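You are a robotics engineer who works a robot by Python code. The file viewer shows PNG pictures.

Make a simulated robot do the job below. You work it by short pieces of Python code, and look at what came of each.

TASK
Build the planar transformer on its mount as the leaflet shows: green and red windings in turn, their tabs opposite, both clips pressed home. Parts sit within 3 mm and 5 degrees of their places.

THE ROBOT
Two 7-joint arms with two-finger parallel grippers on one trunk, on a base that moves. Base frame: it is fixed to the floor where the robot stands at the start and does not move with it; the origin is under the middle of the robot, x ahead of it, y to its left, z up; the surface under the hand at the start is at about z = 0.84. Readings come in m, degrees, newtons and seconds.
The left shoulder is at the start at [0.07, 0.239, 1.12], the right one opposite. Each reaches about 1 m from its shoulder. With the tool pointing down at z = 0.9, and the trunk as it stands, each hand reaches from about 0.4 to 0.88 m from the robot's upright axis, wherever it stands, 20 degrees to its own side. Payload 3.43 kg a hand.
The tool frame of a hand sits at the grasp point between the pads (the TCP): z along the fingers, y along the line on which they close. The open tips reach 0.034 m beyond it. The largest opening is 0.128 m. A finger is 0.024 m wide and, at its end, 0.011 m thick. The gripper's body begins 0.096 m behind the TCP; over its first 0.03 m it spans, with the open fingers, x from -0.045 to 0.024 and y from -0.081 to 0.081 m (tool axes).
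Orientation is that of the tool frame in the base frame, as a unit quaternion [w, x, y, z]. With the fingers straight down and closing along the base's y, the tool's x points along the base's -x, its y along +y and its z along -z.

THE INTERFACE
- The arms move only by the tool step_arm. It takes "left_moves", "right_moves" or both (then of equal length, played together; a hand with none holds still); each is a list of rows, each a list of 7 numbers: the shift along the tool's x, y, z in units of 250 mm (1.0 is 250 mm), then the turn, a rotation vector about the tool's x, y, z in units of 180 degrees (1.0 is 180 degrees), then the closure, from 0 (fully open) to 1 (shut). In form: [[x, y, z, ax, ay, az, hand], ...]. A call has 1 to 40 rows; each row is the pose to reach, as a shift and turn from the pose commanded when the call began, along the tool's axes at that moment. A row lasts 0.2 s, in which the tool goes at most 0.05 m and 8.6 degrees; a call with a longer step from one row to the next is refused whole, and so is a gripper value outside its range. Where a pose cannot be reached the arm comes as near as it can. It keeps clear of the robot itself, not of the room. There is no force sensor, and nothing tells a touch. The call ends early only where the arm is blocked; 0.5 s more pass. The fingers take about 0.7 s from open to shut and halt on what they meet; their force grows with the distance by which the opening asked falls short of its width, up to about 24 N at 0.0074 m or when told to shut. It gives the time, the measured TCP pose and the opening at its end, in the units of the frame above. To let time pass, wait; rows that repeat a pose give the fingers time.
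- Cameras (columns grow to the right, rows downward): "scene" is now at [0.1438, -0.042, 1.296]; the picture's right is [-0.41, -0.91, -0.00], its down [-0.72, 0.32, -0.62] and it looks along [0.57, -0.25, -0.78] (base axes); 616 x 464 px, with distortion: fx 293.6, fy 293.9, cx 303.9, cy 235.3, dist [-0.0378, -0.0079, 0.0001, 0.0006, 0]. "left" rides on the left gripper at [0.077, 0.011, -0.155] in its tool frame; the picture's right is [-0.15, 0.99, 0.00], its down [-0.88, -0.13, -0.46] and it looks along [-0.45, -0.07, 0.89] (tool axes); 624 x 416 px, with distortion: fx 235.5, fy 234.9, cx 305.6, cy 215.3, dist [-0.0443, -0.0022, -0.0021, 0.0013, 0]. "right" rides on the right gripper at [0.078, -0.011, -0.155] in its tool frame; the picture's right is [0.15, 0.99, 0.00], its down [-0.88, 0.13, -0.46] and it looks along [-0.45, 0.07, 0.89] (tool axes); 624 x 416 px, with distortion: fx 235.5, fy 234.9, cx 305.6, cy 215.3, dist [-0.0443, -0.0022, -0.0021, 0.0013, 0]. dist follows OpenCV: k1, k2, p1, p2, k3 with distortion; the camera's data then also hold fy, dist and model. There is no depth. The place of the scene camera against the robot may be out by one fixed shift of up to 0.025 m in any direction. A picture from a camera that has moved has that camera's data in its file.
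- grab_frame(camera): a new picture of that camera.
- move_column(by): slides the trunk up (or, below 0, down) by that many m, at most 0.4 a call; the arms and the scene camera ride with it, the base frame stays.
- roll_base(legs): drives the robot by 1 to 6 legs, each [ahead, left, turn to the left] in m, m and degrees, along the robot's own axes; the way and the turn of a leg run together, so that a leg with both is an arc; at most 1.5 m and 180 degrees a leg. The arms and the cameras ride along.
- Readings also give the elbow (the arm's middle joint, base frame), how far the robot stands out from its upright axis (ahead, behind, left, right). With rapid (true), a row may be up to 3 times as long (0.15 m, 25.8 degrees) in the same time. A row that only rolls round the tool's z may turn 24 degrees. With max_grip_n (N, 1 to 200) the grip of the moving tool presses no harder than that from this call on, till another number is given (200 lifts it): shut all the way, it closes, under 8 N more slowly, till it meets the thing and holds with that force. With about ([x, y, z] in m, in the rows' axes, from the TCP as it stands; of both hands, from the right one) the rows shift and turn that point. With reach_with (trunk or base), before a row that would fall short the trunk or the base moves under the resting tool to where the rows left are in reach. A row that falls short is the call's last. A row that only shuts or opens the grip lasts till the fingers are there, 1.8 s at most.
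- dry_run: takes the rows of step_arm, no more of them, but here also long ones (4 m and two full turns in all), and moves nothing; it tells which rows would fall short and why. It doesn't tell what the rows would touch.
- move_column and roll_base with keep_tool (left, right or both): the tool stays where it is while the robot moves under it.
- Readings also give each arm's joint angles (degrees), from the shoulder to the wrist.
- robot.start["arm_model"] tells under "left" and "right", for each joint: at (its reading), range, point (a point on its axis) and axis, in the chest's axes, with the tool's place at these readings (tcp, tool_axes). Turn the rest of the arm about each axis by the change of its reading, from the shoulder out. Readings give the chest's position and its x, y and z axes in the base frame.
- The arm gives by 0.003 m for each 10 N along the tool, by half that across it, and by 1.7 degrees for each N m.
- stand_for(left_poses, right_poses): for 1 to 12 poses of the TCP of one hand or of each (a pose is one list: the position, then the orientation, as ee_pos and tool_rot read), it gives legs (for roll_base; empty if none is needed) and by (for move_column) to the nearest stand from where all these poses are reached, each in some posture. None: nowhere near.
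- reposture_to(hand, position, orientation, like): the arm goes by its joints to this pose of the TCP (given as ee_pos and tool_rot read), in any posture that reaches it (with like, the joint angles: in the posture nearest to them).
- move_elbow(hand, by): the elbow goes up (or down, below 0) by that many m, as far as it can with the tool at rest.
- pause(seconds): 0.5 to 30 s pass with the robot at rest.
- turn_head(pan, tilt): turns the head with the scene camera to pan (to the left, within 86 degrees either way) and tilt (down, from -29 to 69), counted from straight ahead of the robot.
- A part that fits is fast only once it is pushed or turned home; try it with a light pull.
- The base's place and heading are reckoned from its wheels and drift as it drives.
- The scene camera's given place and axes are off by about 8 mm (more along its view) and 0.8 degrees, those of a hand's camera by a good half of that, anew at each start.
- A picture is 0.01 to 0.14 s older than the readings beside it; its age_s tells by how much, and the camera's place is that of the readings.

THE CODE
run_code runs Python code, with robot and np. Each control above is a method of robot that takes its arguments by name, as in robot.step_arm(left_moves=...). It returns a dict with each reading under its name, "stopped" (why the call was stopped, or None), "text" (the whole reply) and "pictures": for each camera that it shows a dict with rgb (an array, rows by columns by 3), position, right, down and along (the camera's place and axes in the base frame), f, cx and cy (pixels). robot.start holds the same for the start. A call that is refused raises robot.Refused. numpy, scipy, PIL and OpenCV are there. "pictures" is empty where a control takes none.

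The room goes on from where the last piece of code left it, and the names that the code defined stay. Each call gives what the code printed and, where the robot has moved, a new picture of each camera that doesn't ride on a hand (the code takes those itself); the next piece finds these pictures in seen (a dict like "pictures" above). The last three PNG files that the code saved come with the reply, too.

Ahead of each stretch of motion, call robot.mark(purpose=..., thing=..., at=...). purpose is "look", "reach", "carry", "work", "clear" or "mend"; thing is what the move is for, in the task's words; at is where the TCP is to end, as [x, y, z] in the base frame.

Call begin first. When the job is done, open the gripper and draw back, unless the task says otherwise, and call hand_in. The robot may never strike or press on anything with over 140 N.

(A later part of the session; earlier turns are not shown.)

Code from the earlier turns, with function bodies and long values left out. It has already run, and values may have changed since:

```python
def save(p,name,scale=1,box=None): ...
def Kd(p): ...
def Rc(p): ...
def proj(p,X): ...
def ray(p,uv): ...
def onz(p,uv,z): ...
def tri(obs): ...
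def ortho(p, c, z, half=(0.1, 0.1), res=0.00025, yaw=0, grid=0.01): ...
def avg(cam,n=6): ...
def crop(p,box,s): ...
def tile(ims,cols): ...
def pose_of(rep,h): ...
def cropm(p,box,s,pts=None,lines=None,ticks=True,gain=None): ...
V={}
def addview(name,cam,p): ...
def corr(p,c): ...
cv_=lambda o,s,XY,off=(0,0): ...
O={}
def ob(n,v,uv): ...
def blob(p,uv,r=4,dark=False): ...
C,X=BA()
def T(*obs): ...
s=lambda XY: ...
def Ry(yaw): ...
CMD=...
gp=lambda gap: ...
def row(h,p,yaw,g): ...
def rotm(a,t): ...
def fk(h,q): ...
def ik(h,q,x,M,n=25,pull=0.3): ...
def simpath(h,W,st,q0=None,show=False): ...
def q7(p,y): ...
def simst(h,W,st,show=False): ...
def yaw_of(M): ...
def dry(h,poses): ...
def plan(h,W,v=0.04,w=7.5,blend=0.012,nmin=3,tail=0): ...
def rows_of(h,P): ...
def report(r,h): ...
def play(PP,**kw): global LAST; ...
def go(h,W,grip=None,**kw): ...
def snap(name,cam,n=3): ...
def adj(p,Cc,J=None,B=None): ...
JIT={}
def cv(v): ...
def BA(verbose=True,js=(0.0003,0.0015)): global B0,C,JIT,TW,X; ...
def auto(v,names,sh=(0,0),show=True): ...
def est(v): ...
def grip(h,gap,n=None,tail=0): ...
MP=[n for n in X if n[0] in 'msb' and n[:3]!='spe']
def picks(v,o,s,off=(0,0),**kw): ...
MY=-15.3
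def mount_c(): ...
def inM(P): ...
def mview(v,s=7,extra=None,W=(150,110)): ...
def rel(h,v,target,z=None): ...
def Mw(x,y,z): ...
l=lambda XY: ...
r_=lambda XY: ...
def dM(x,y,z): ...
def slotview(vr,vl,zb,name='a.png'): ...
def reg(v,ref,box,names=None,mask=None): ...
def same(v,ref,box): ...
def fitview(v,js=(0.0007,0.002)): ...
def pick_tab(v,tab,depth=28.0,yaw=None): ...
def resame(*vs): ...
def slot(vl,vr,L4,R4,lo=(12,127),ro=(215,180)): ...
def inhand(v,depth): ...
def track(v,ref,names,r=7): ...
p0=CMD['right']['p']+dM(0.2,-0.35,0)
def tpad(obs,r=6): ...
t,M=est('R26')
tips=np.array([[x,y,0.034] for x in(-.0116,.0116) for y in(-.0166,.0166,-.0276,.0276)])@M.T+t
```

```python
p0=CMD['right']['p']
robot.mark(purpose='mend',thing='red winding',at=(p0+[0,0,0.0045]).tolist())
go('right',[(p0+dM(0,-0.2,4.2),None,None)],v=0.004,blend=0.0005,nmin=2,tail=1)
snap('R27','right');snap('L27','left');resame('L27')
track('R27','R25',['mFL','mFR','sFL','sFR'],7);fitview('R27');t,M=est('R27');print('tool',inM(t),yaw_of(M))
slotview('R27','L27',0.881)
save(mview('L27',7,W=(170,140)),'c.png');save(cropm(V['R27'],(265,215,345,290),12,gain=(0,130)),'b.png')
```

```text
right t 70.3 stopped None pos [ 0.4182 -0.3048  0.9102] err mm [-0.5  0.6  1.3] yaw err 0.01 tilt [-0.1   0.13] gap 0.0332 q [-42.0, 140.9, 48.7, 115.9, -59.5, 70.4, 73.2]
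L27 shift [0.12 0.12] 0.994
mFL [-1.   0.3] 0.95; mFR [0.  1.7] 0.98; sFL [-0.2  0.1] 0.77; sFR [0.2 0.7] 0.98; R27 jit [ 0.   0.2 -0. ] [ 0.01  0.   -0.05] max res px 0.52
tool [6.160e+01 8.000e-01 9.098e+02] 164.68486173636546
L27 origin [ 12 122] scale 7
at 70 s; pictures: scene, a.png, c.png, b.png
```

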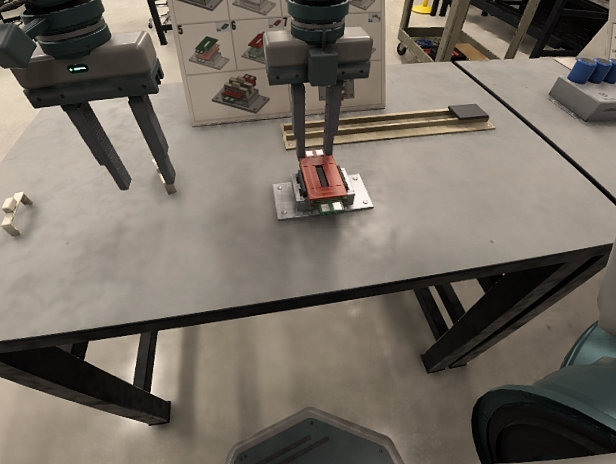

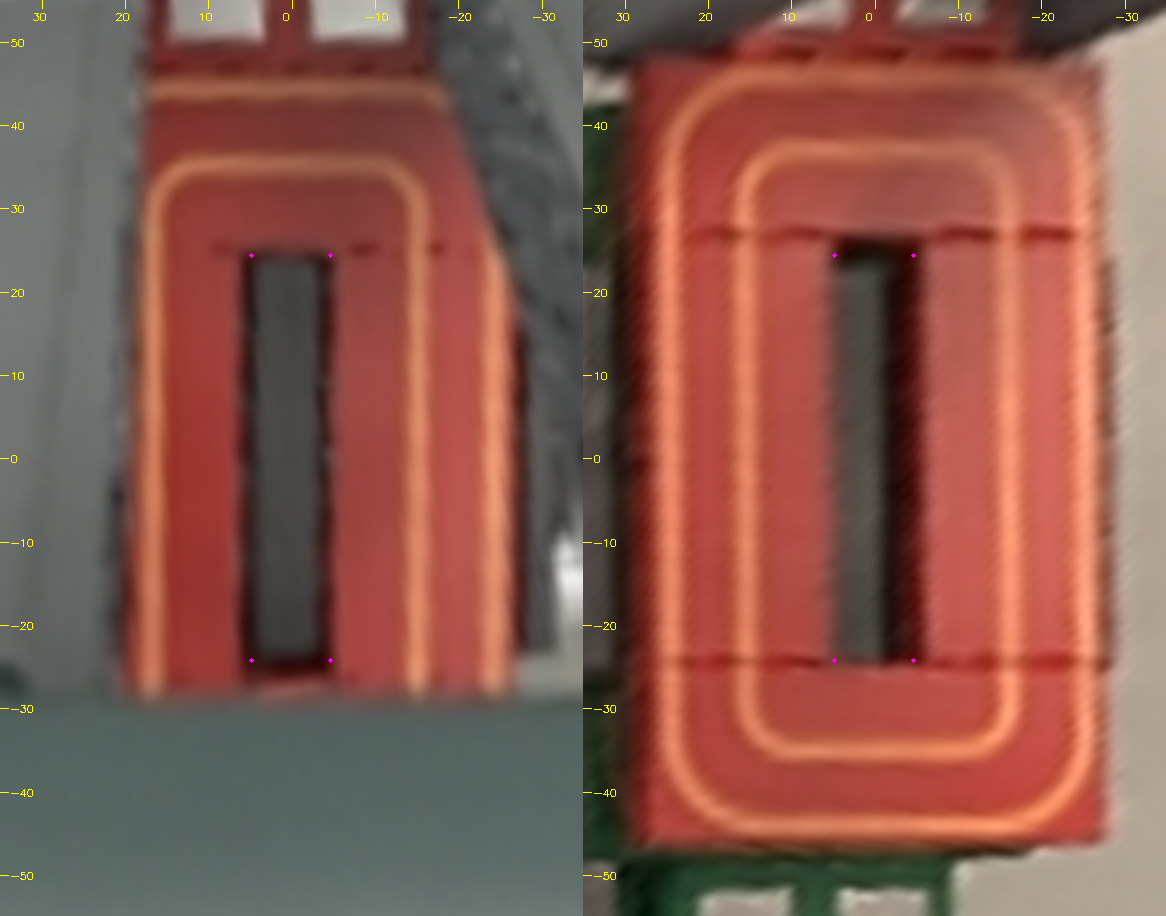

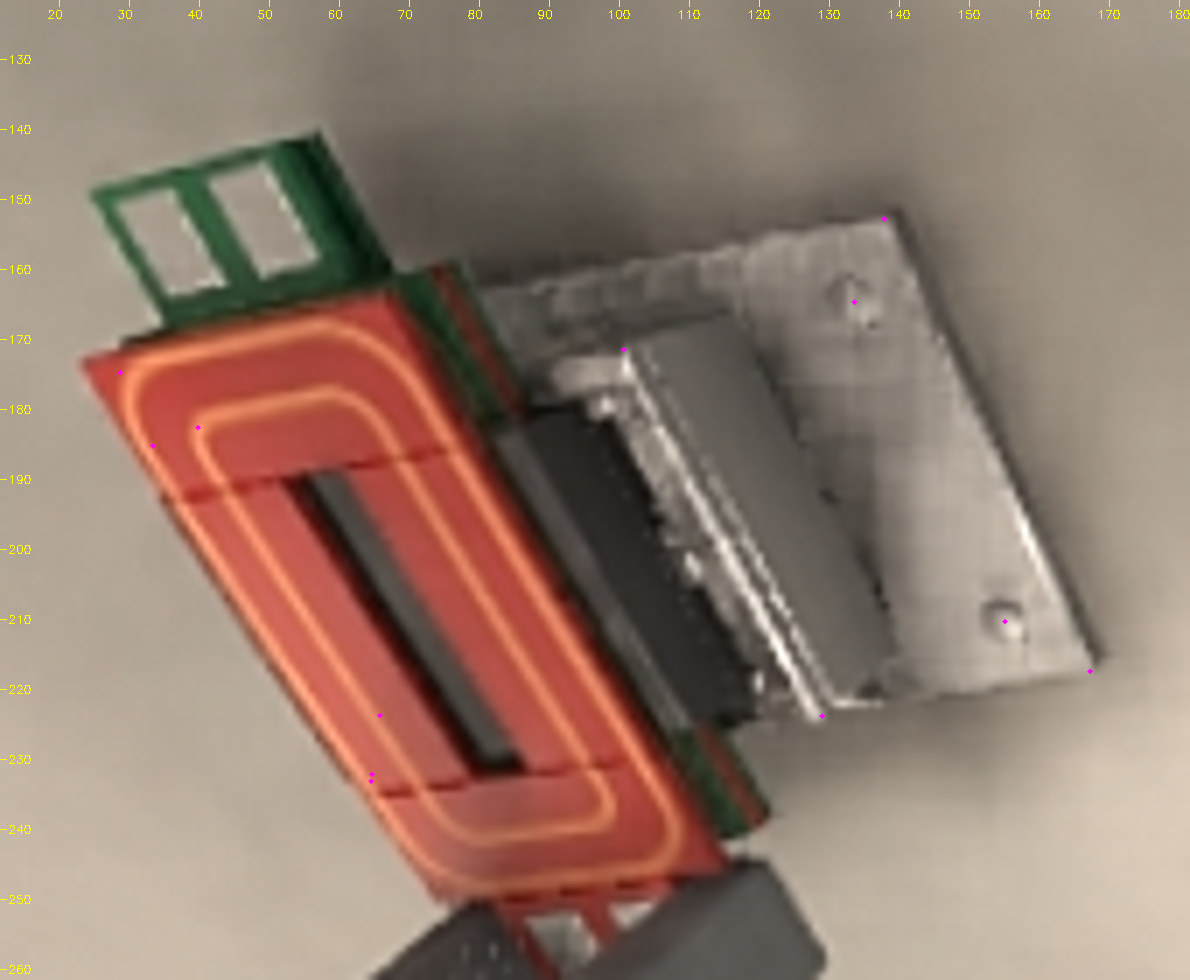

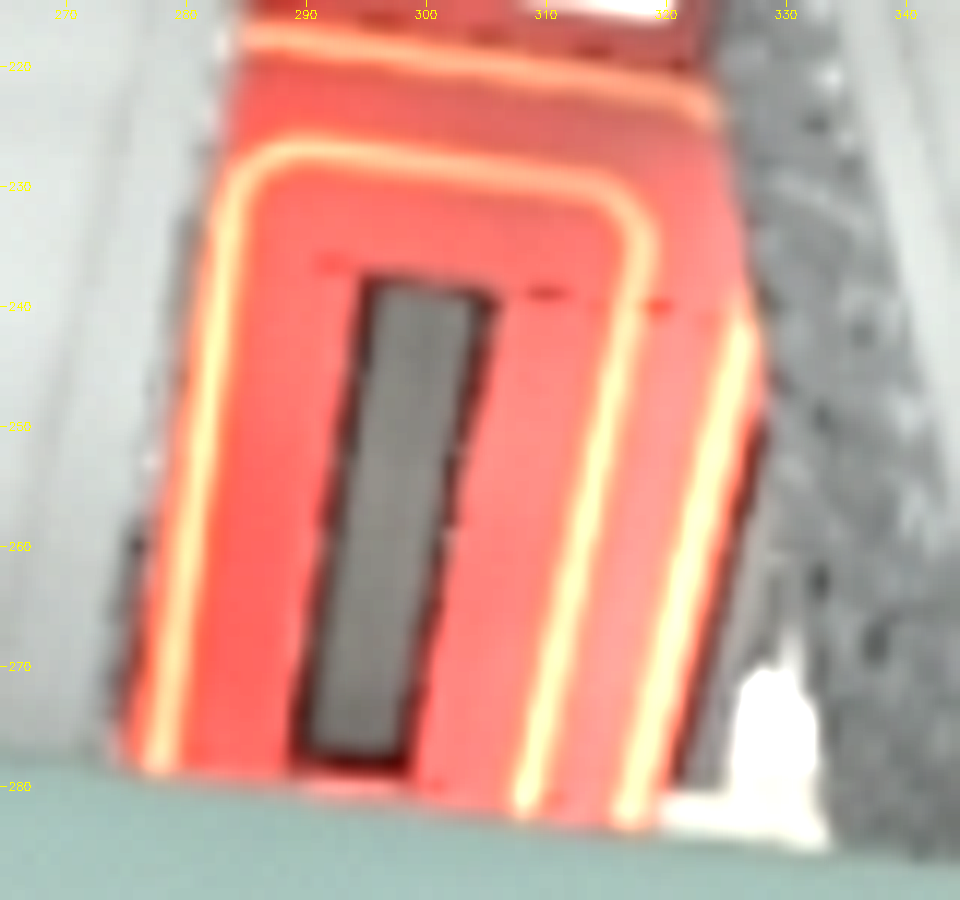

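```python
robot.mark(purpose='clear',thing='red winding',at=CMD['right']['p'].tolist())
grip('right',0.05)
snap('R28','right');snap('L28','left');resame('L28')
track('R28','R25',['mFL','mFR','sFL','sFR'],7);fitview('R28')
slotview('R28','L28',0.8765)
save(mview('L28',7,W=(170,140)),'c.png')
# the I plate, from earlier pictures
c=Mw(175,-353,0)
save(tile([ortho(cv(v),c,0.8585,(0.04,0.05),0.0002,yaw=MY) for v in('R0','R18','R14','R10','S23','R7')],3),'b.png')
```

```text
right t 70.9 stopped None pos [ 0.419  -0.3042  0.9116] err mm [0.3 1.2 2.7] yaw err 0.01 tilt [-0.1   0.13] gap 0.05 q [-41.9, 140.8, 48.8, 115.8, -59.3, 70.6, 73.0]
L28 shift [0.07 0.14] 0.994
mFL [-1.3 -0.9] 0.91; mFR fail
sFL [ 16.  -11.7] 0.39; sFR [ -5.7 -20.3] 0.95; R28 jit [-0.3 -1.   3.1] [-0.15  0.12 -0.04] max res px 19.13
L28 origin [ 12 122] scale 7
at 71 s; pictures: scene, a.png, c.png, b.png
```

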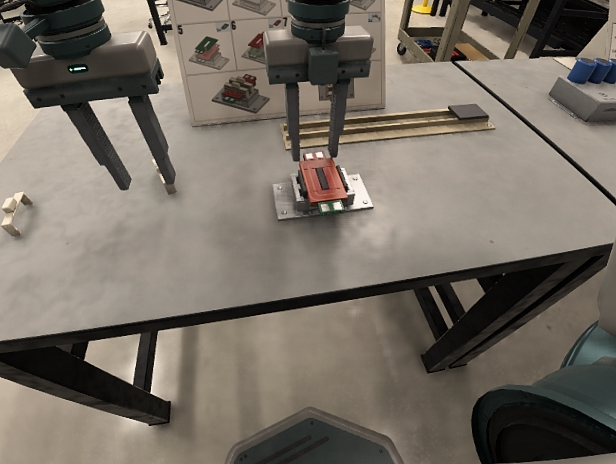

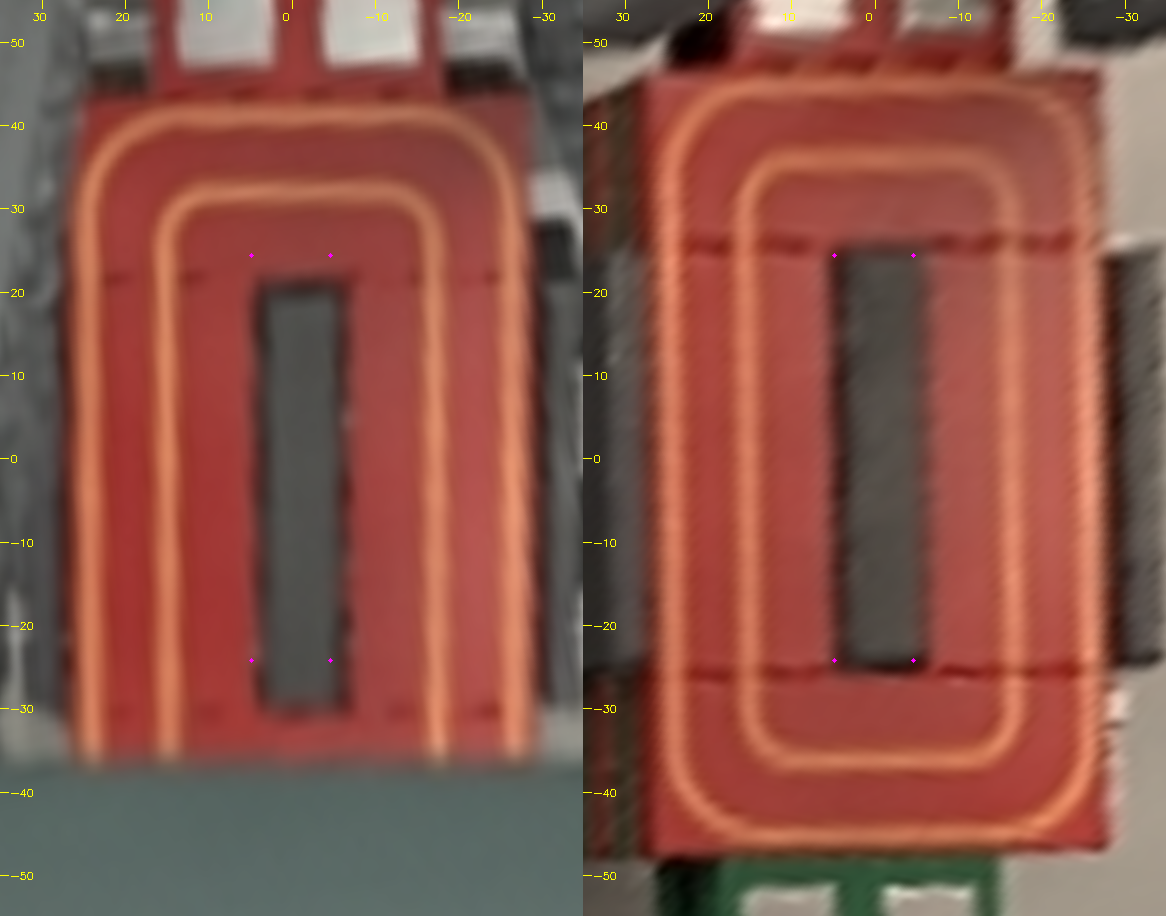

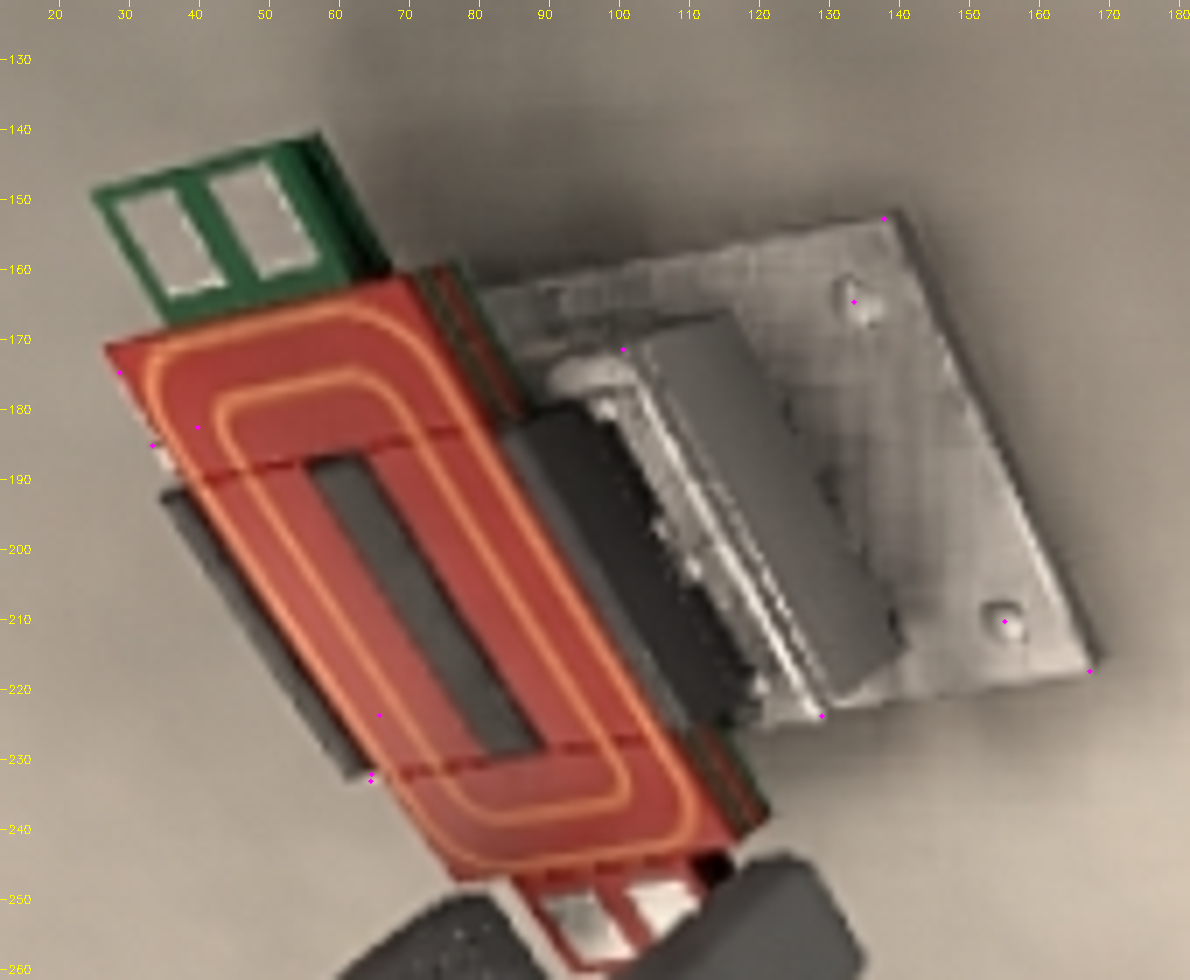

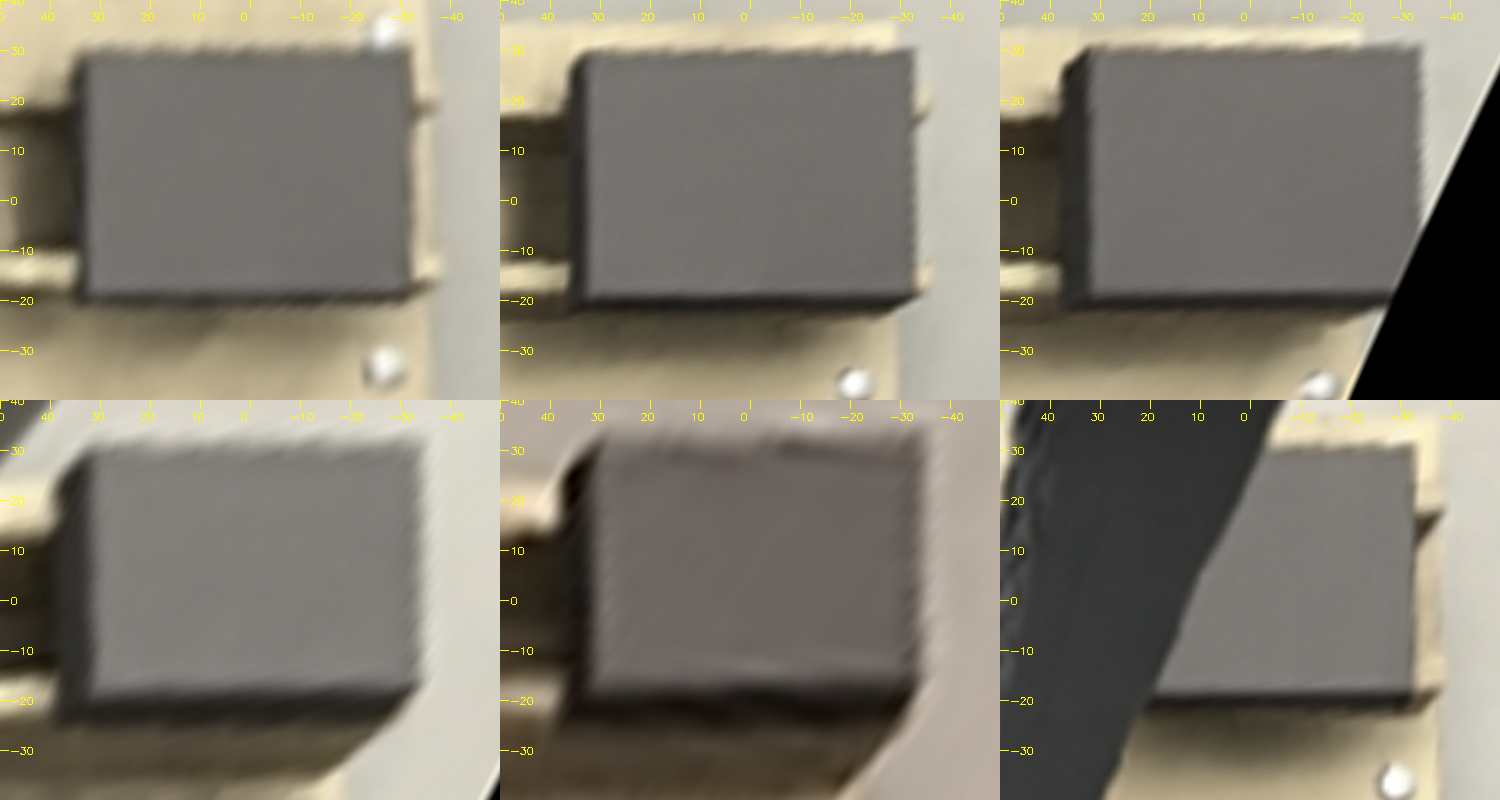

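```python
for n in O: O[n].pop('R28',None)
JIT.pop('R28')
for a,b in [((429,23.5),(14,319)),((423.5,168.5),(95,185.5)),((248.5,187.5),(272,205))]:
    x,e=tri([(cv('S0'),np.array(a)),(cv('L0'),np.array(b))]); print(inM(x),e)
p0=CMD['right']['p']; tg=Mw(180.5,-353.3,906); pc=tg+[0,0,0]
W=[(p0+[0,0,0.025],None,None),(Mw(95,-190,940),-195.3,0.075),(pc+[0,0,0.025],None,0.085),(pc,None,None)]
P=plan('right',W,v=0.038,blend=0.01); print(len(P))
print(robot.dry_run(right_moves=rows_of('right',P))['text'])
```

```text
[ 401.2 -197.9 1100.9] [array([-0.2,  0.2]), array([-0.3,  0.2])]
[ 256.4 -203.5  834.2] [array([-0.,  0.]), array([-0.1,  0. ])]
[252.2 218.7 842.8] [array([ 0.4, -0.2]), array([ 0.4, -0.1])]
13
every row is in reach
at 71 s; pictures: scene
```

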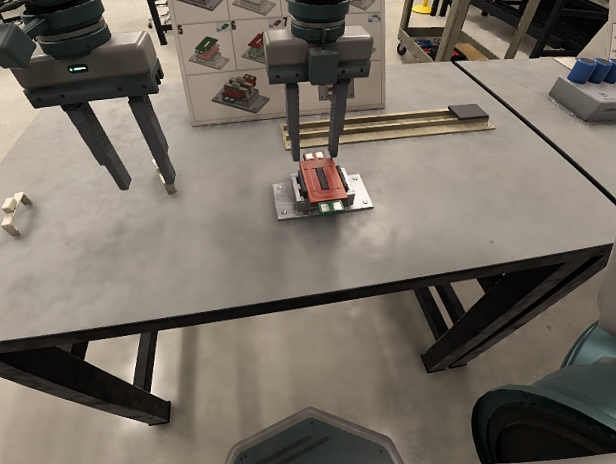

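```python
robot.mark(purpose='reach',thing='core plate',at=tg.tolist())
W=[(p0+[0,0,0.028],None,None),(pc+[0,0,0.025],-195.3,0.085),(pc,None,None)]
go('right',W,v=0.038,blend=0.01)
snap('R29','right');snap('L29','left');snap('S29','scene');resame('L29')
t,M=est('R29'); print(inM(t),yaw_of(M))
save(V['R29'],'r.png',2)
save(ortho(cv('R29'),Mw(180.5,-353.3,0),0.859,(0.04,0.06),0.00012,yaw=MY),'a.png')
save(mview('L29',6,W=(170,150)),'c.png')
```

```text
right t 74.3 stopped None pos [ 0.4381 -0.6777  0.9061] err mm [-1.4 -0.2  0.1] yaw err 0.12 tilt [-0.17  0.48] gap 0.085 q [-36.2, 112.4, 37.8, 85.4, -71.8, 90.8, 24.1]
L29 shift [0.2  0.07] 0.996
[ 179.3 -355.1  905.7] 164.86651168653324
L29 origin [ 13 117] scale 6
at 74 s; pictures: scene, r.png, a.png, c.png
```

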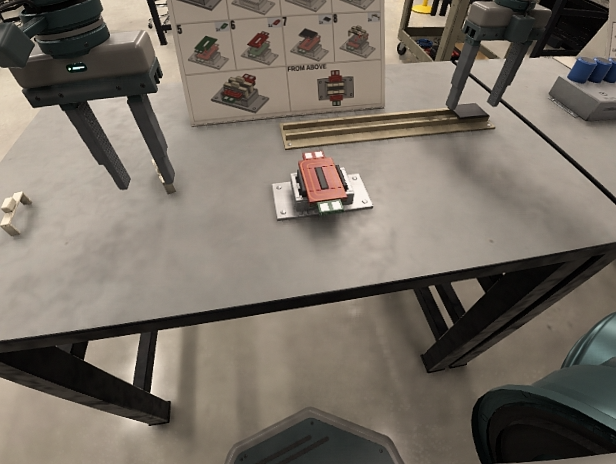

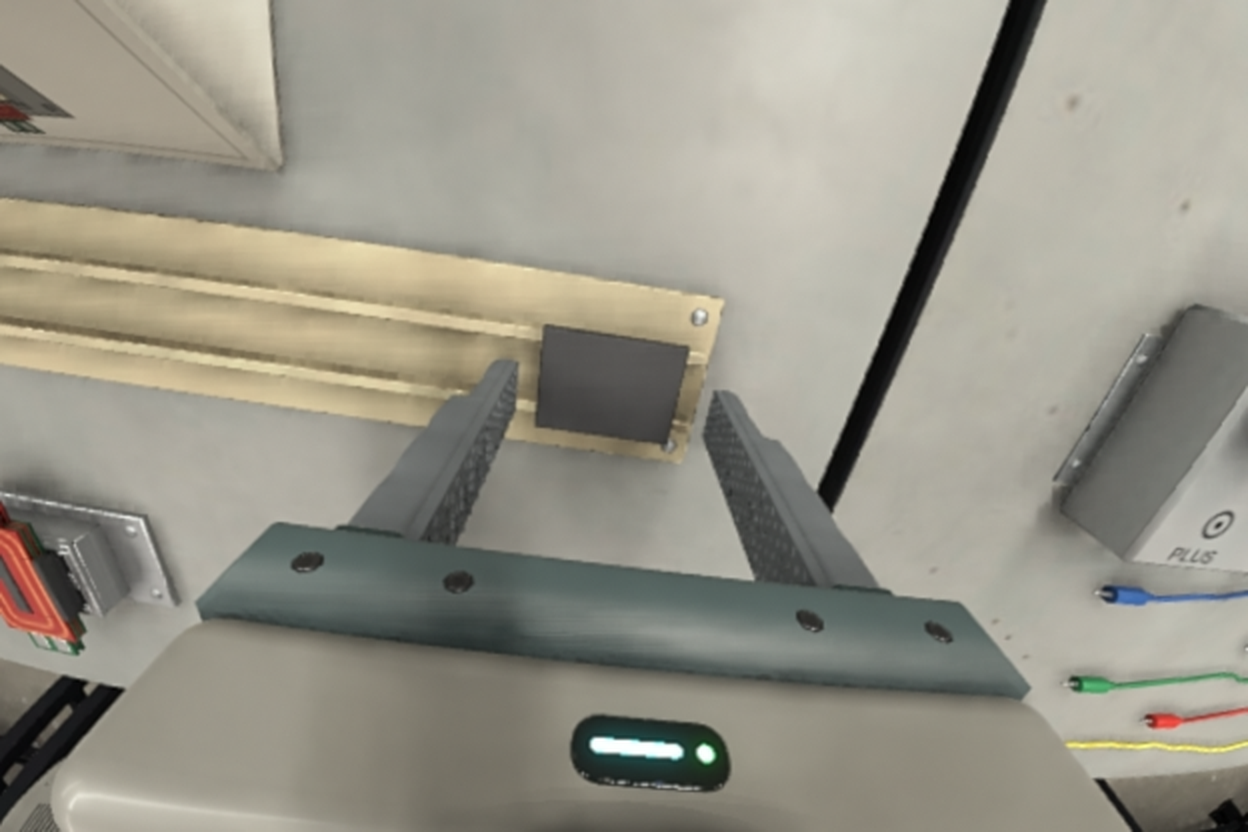

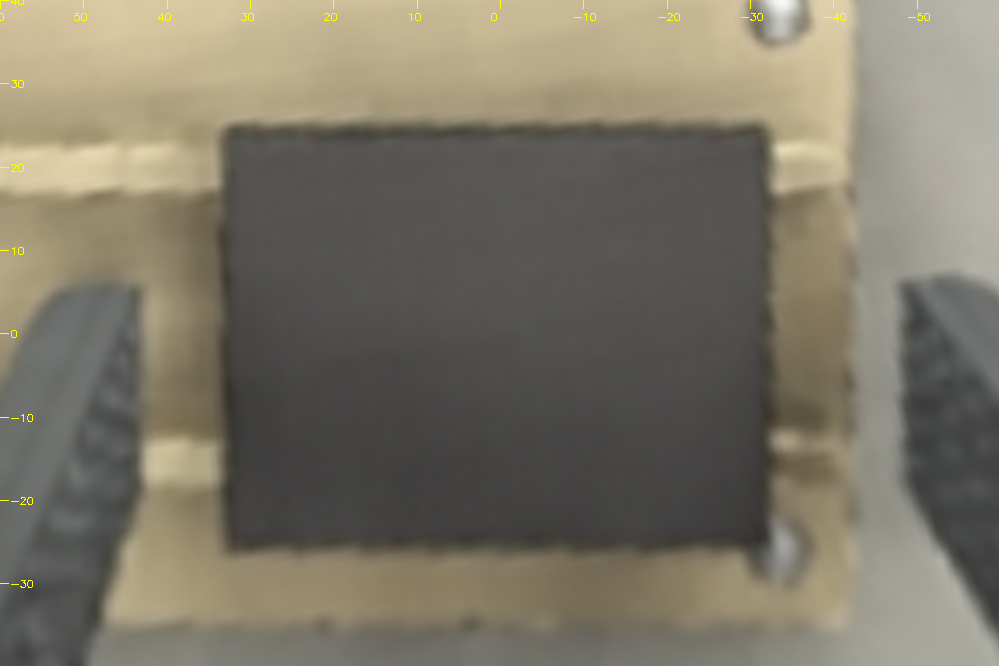

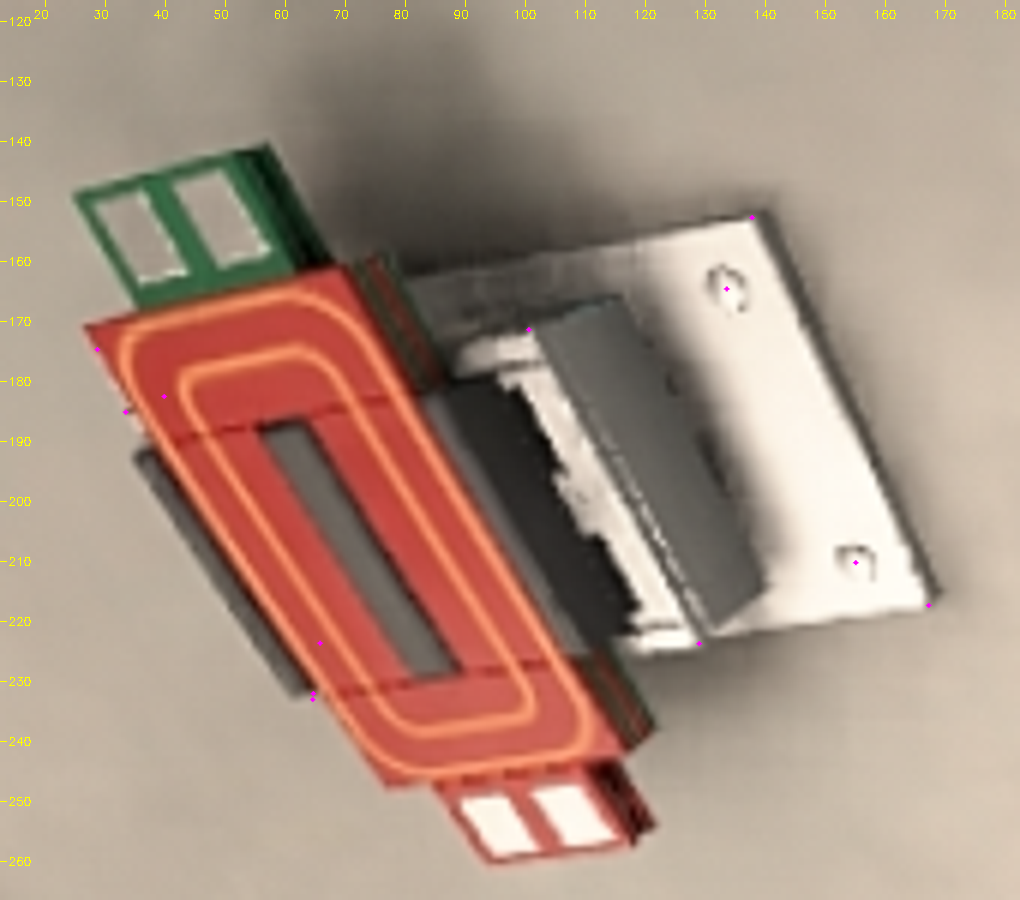

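```python
pc=CMD['right']['p']+dM(0.2,2.0,-16.5)
robot.mark(purpose='reach',thing='core plate',at=pc.tolist())
go('right',[(pc+[0,0,0.006],-195.4,None),(pc,None,None)],v=0.012,blend=0.002)
r=grip('right',0.0,18)
snap('R30','right'); t30,M=est('R30'); print(inM(t30),yaw_of(M))
save(cropm(V['R30'],(230,140,390,260),8),'b.png')
save(ortho(cv('R30'),t30,0.859,(0.04,0.06),0.00012,yaw=yaw_of(M)+180),'a.png')
```

```text
right t 75.6 stopped None pos [ 0.4395 -0.6763  0.8907] err mm [-0.7 -0.7  1.2] yaw err 0.23 tilt [-0.18  0.37] gap 0.085 q [-37.3, 112.1, 37.2, 86.4, -72.2, 88.8, 24.7]
right t 76.7 stopped None pos [ 0.4406 -0.6764  0.8894] err mm [ 0.4 -0.8 -0.1] yaw err 0.11 tilt [-0.18  0.37] gap 0.0656 q [-37.3, 112.2, 37.0, 86.4, -72.1, 88.7, 25.0]
[ 180.  -352.1  889.3] 164.69527159391262
at 77 s; pictures: scene, b.png, a.png
```

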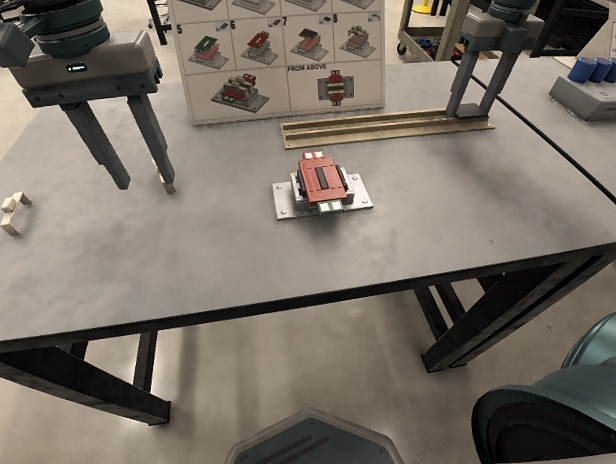

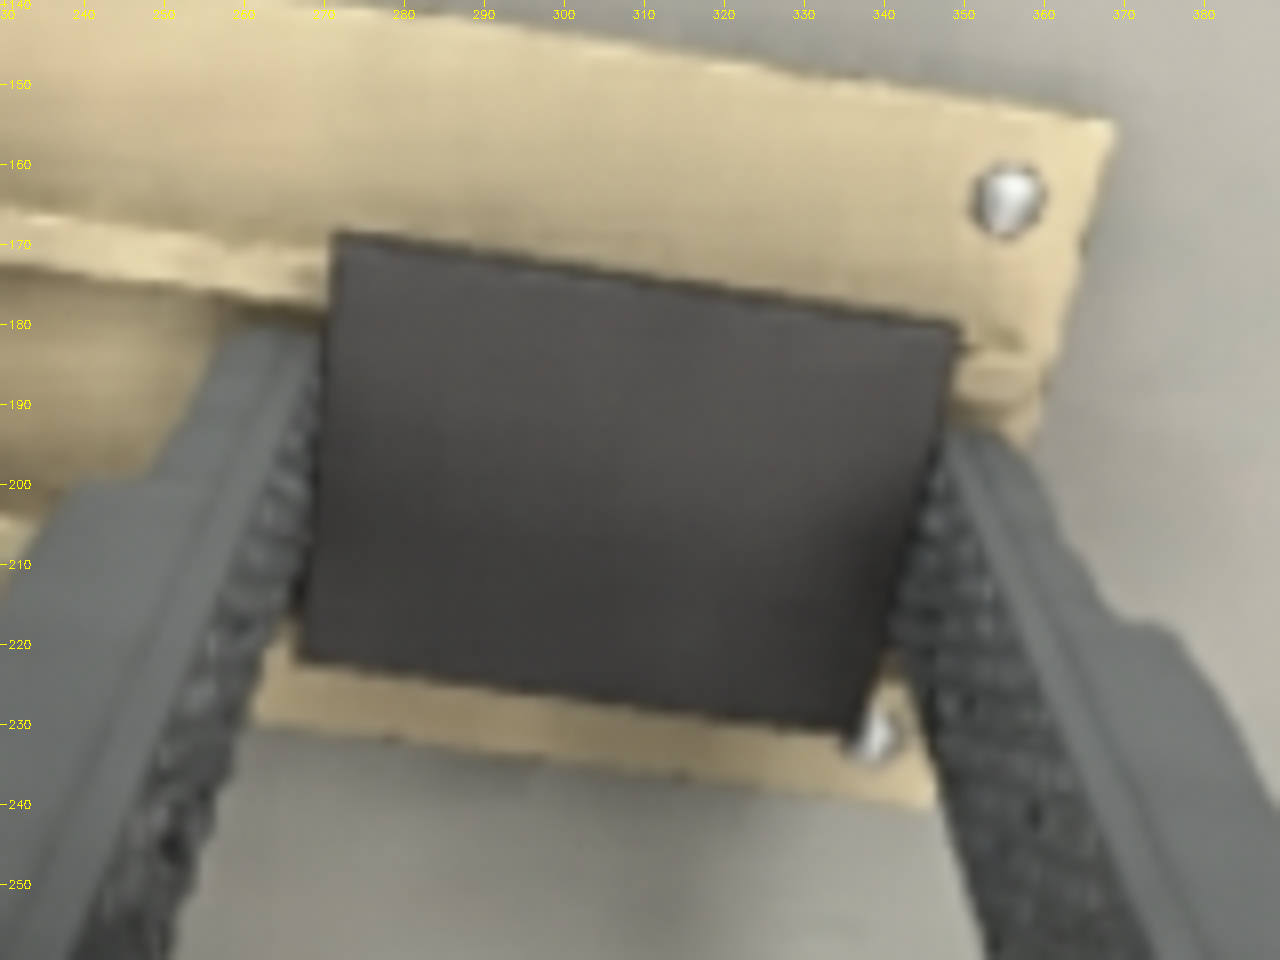

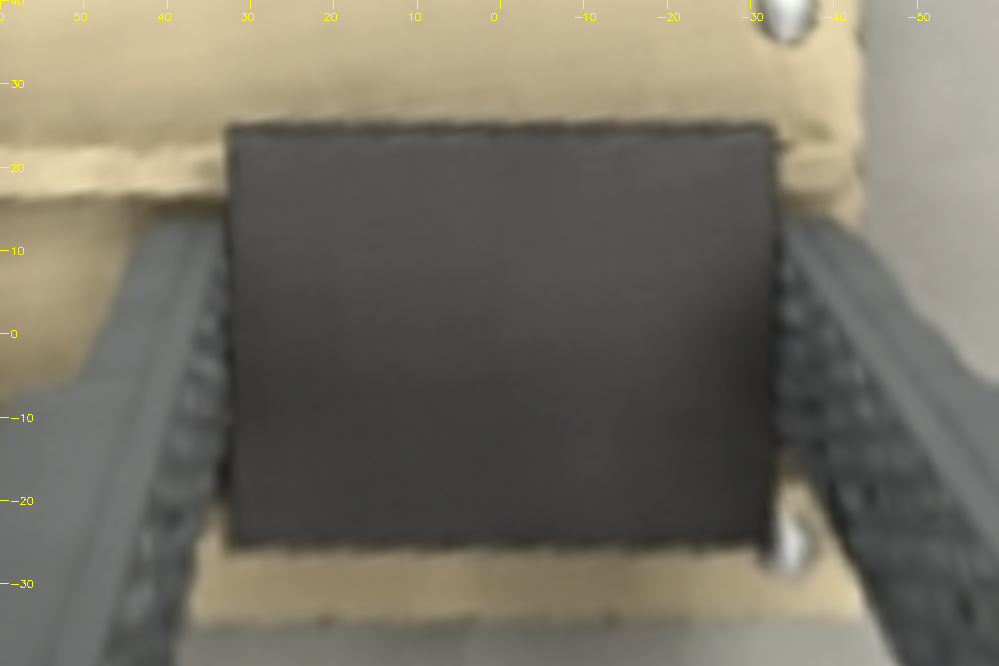

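```python
p0=CMD['right']['p']; tg=Mw(0.8,0.5,918); pc=tg+[0.0003,-0.0007,0]
robot.mark(purpose='carry',thing='core plate',at=tg.tolist())
go('right',[(p0+[0,0,0.04],None,None),(pc+[0,0,0.016],-195.3,None),(pc,None,None)],v=0.035,blend=0.009,tail=1)
snap('R31','right');snap('L31','left');snap('S31','scene');resame('L31')
save(mview('L31',8,W=(170,140)),'b.png'); save(cropm(V['R31'],(215,125,395,260),8,pts=proj(cv('R31'),[X[n] for n in MP])),'a.png'); save(mview('S31',11,W=(115,90)),'c.png')
```

```text
right t 80.1 stopped None pos [ 0.359  -0.2893  0.9199] err mm [-0.8  0.2  1.9] yaw err 0.01 tilt [-0.08  0.24] gap 0.0656 q [-37.8, 139.5, 50.5, 125.7, -58.5, 69.6, 81.0]
L31 shift [0.22 0.08] 0.993
L31 origin [ 13 122] scale 8
S31 origin [264 148] scale 11
at 80 s; pictures: scene, b.png, a.png, c.png
```

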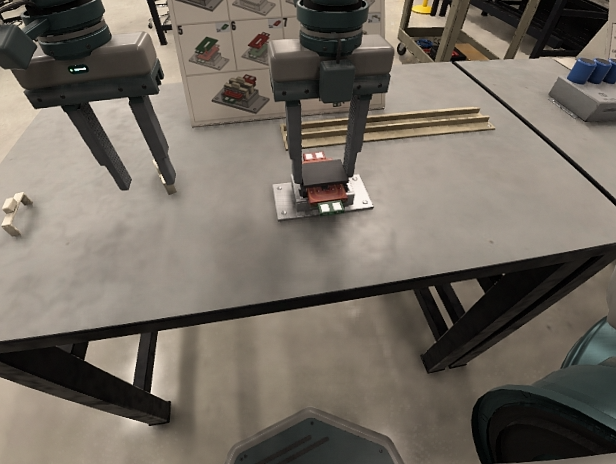

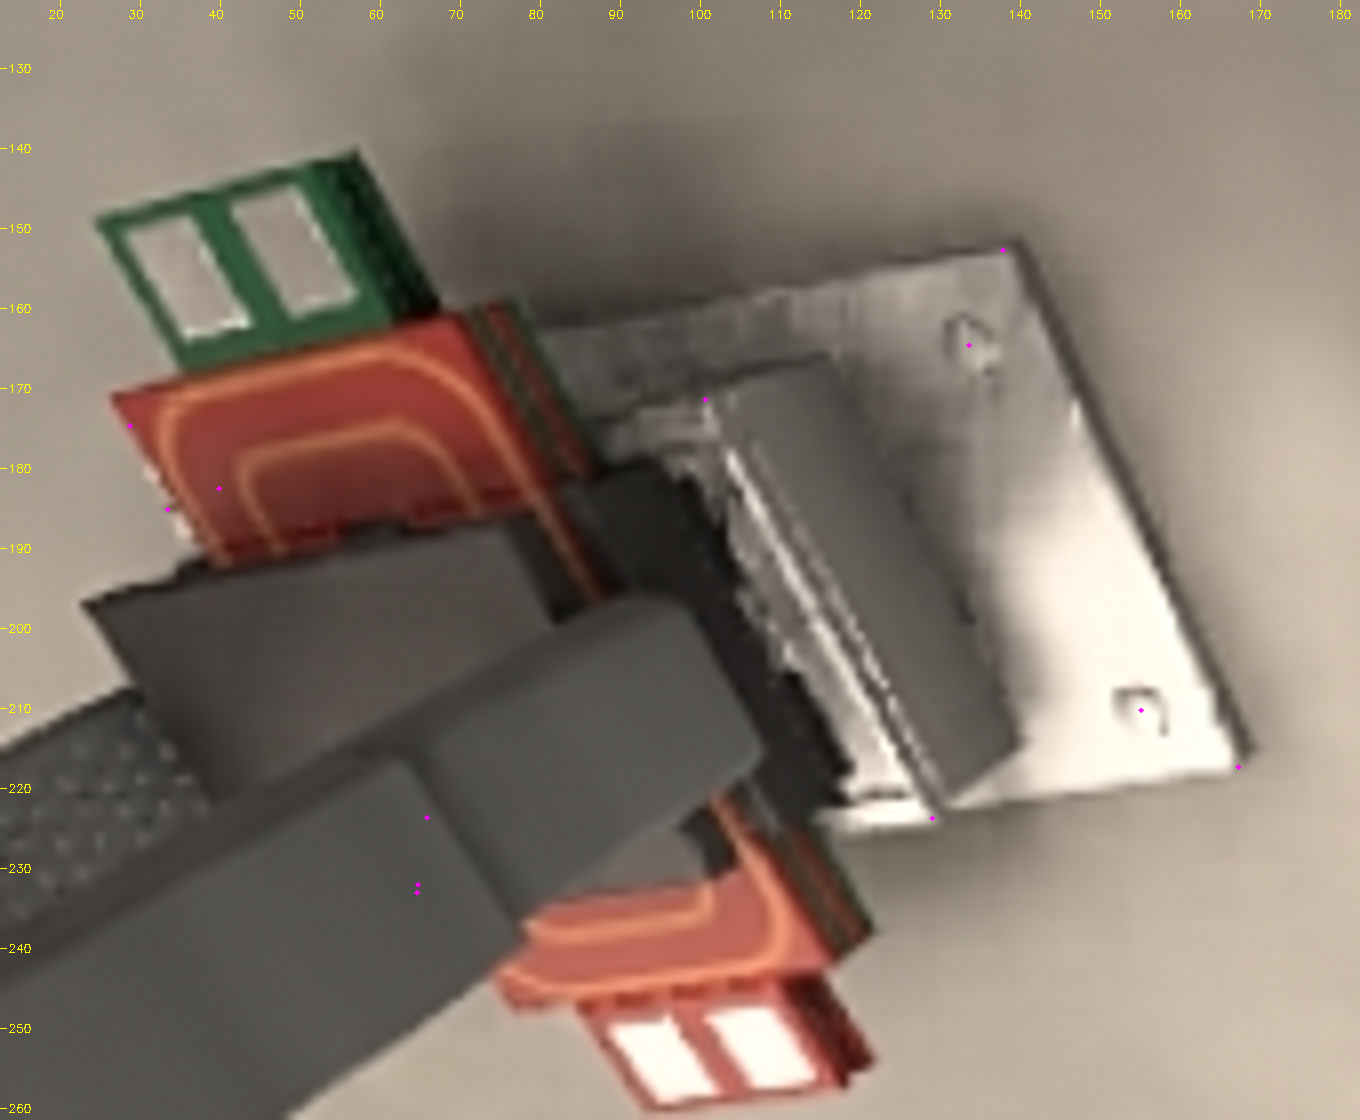

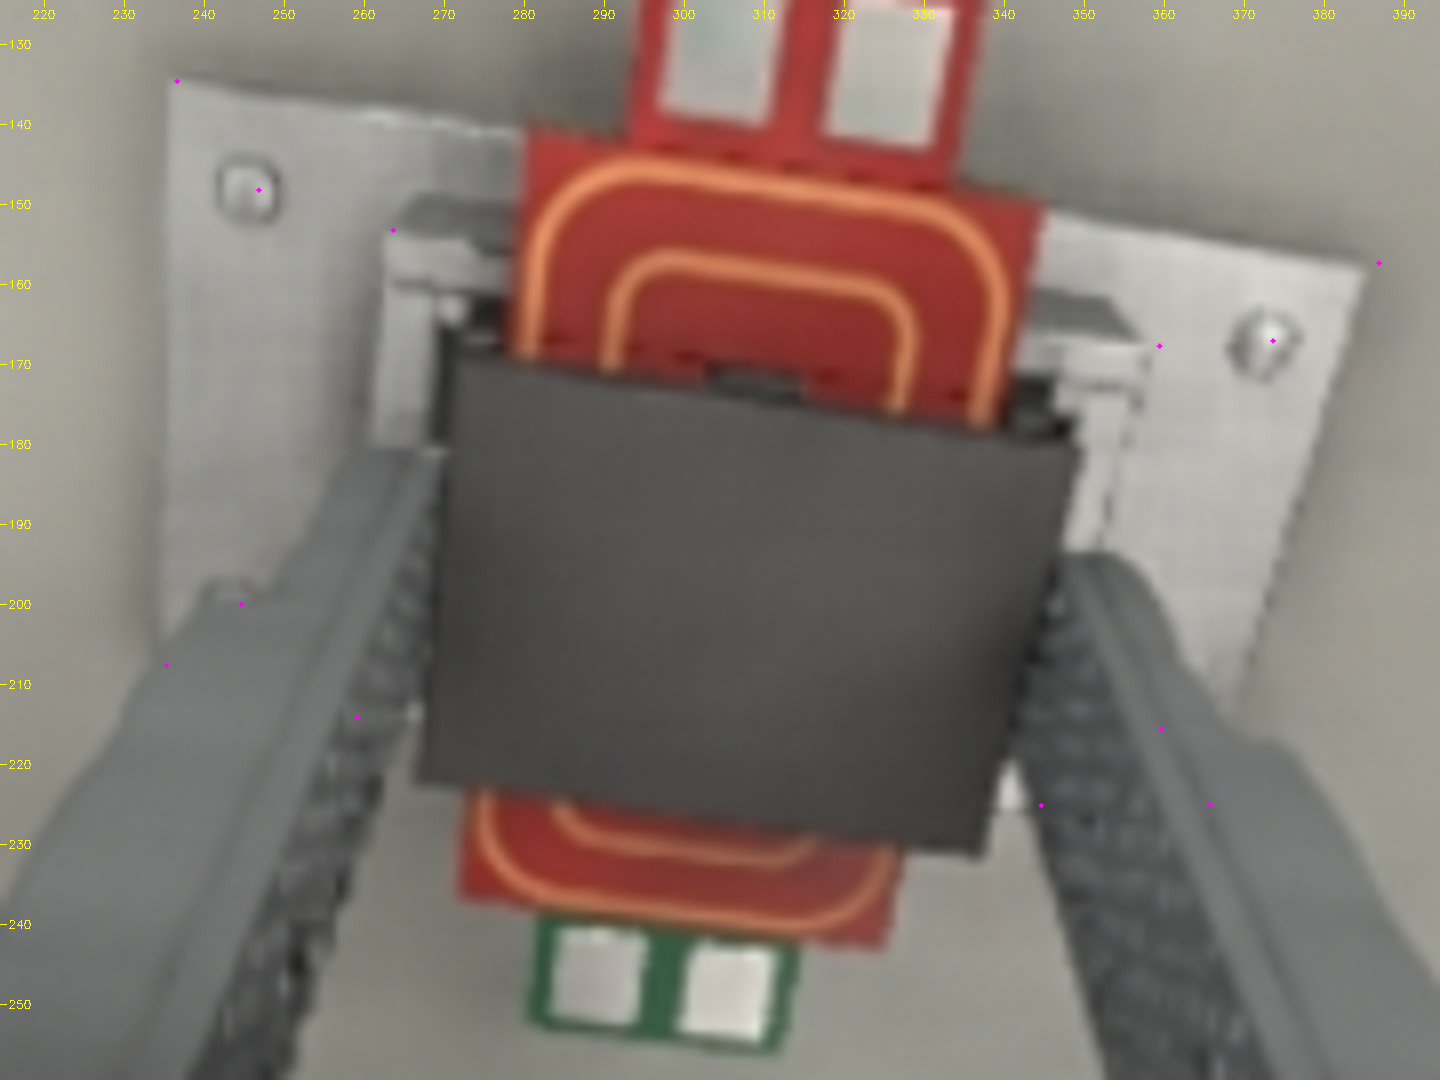

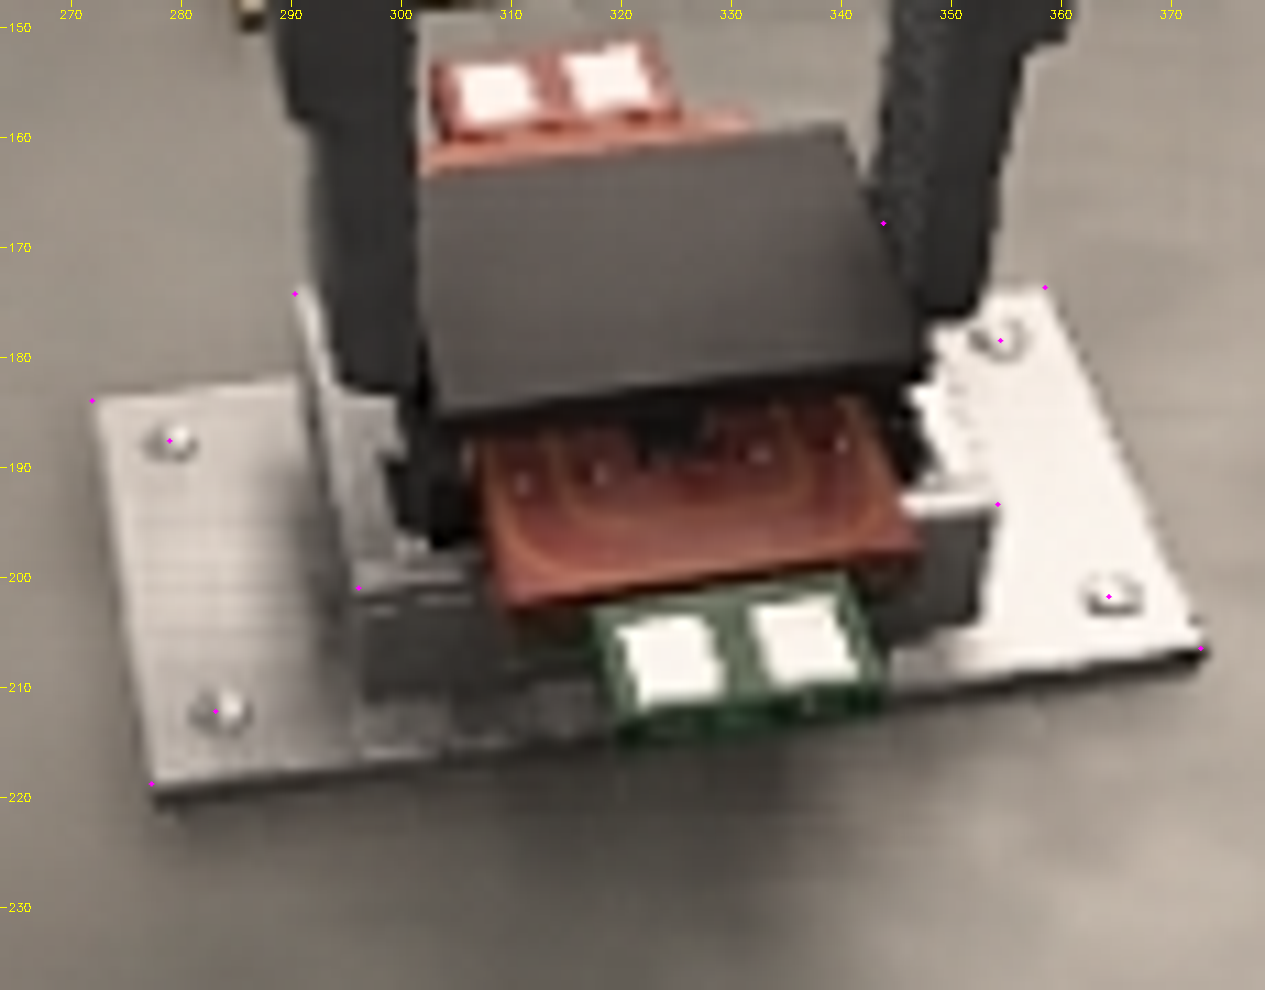

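```python
picks('R31',(215,125),8,mFL=(171,80),mFR=(1365,267),sFL=(249,190),sFR=(1264,345),bFL=(385,232),bFR=(1148,347))
picks('S31',(264,148),11,mFL=(95,401),mNL=(154,786),mNR=(1206,648),mFR=(1046,285),sFL=(171,442),sNL=(220,712),sNR=(1111,596),sFR=(1000,340))
fitview('R31');fitview('S31')
def T3(*obs):
    x,e=tri([(cv(v),np.array(cv_(o,s,XY))) for v,o,s,XY in obs]); print(inM(x),np.round(e,1).tolist()); return inM(x)
R_=lambda XY:('R31',(215,125),8,XY); L_=lambda XY:('L31',(13,122),8,XY); S_=lambda XY:('S31',(264,148),11,XY)
a=T3(R_((412,783)),L_((503,528)),S_((438,415)))
b=T3(R_((984,861)),L_((82,605)),S_((921,356)))
c_=T3(R_((458,358)),L_((708,880)))
d=T3(R_((1083,449)),S_((843,123)))
print((a+b+c_+d)/4)
t,M=est('R31');print('tool',inM(t),yaw_of(M))
c=mount_c()
save(tile([ortho(cv('R31'),c,z,(0.04,0.05),0.00013,yaw=MY) for z in (0.878,(a+b+c_+d)[2]/4000)],2),'a.png')
```

```text
R31 jit [ 0.1 -0.8  0.4] [-0.07 -0.01  0.1 ] max res px 0.45
S31 jit [0.1 0.1 0. ] [ 0.04 -0.02 -0.02] max res px 0.25
[-25.2  32.5 890. ] [[0.1, -0.4], [-0.3, -0.6], [-0.1, -0.2]]
[-25.2 -32.7 890.2] [[-1.1, -0.5], [0.1, -0.3], [0.8, -0.4]]
[ 24.4  31.6 889.9] [[0.1, 0.2], [0.1, 0.1]]
[ 24.7 -33.7 889.7] [[0.1, 0.0], [-0.0, 0.0]]
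[-3.2500e-01 -5.7500e-01  8.8995e+02]
tool [-0.000e+00 -5.000e-01  9.196e+02] 164.62559620259776
at 80 s; pictures: a.png
```

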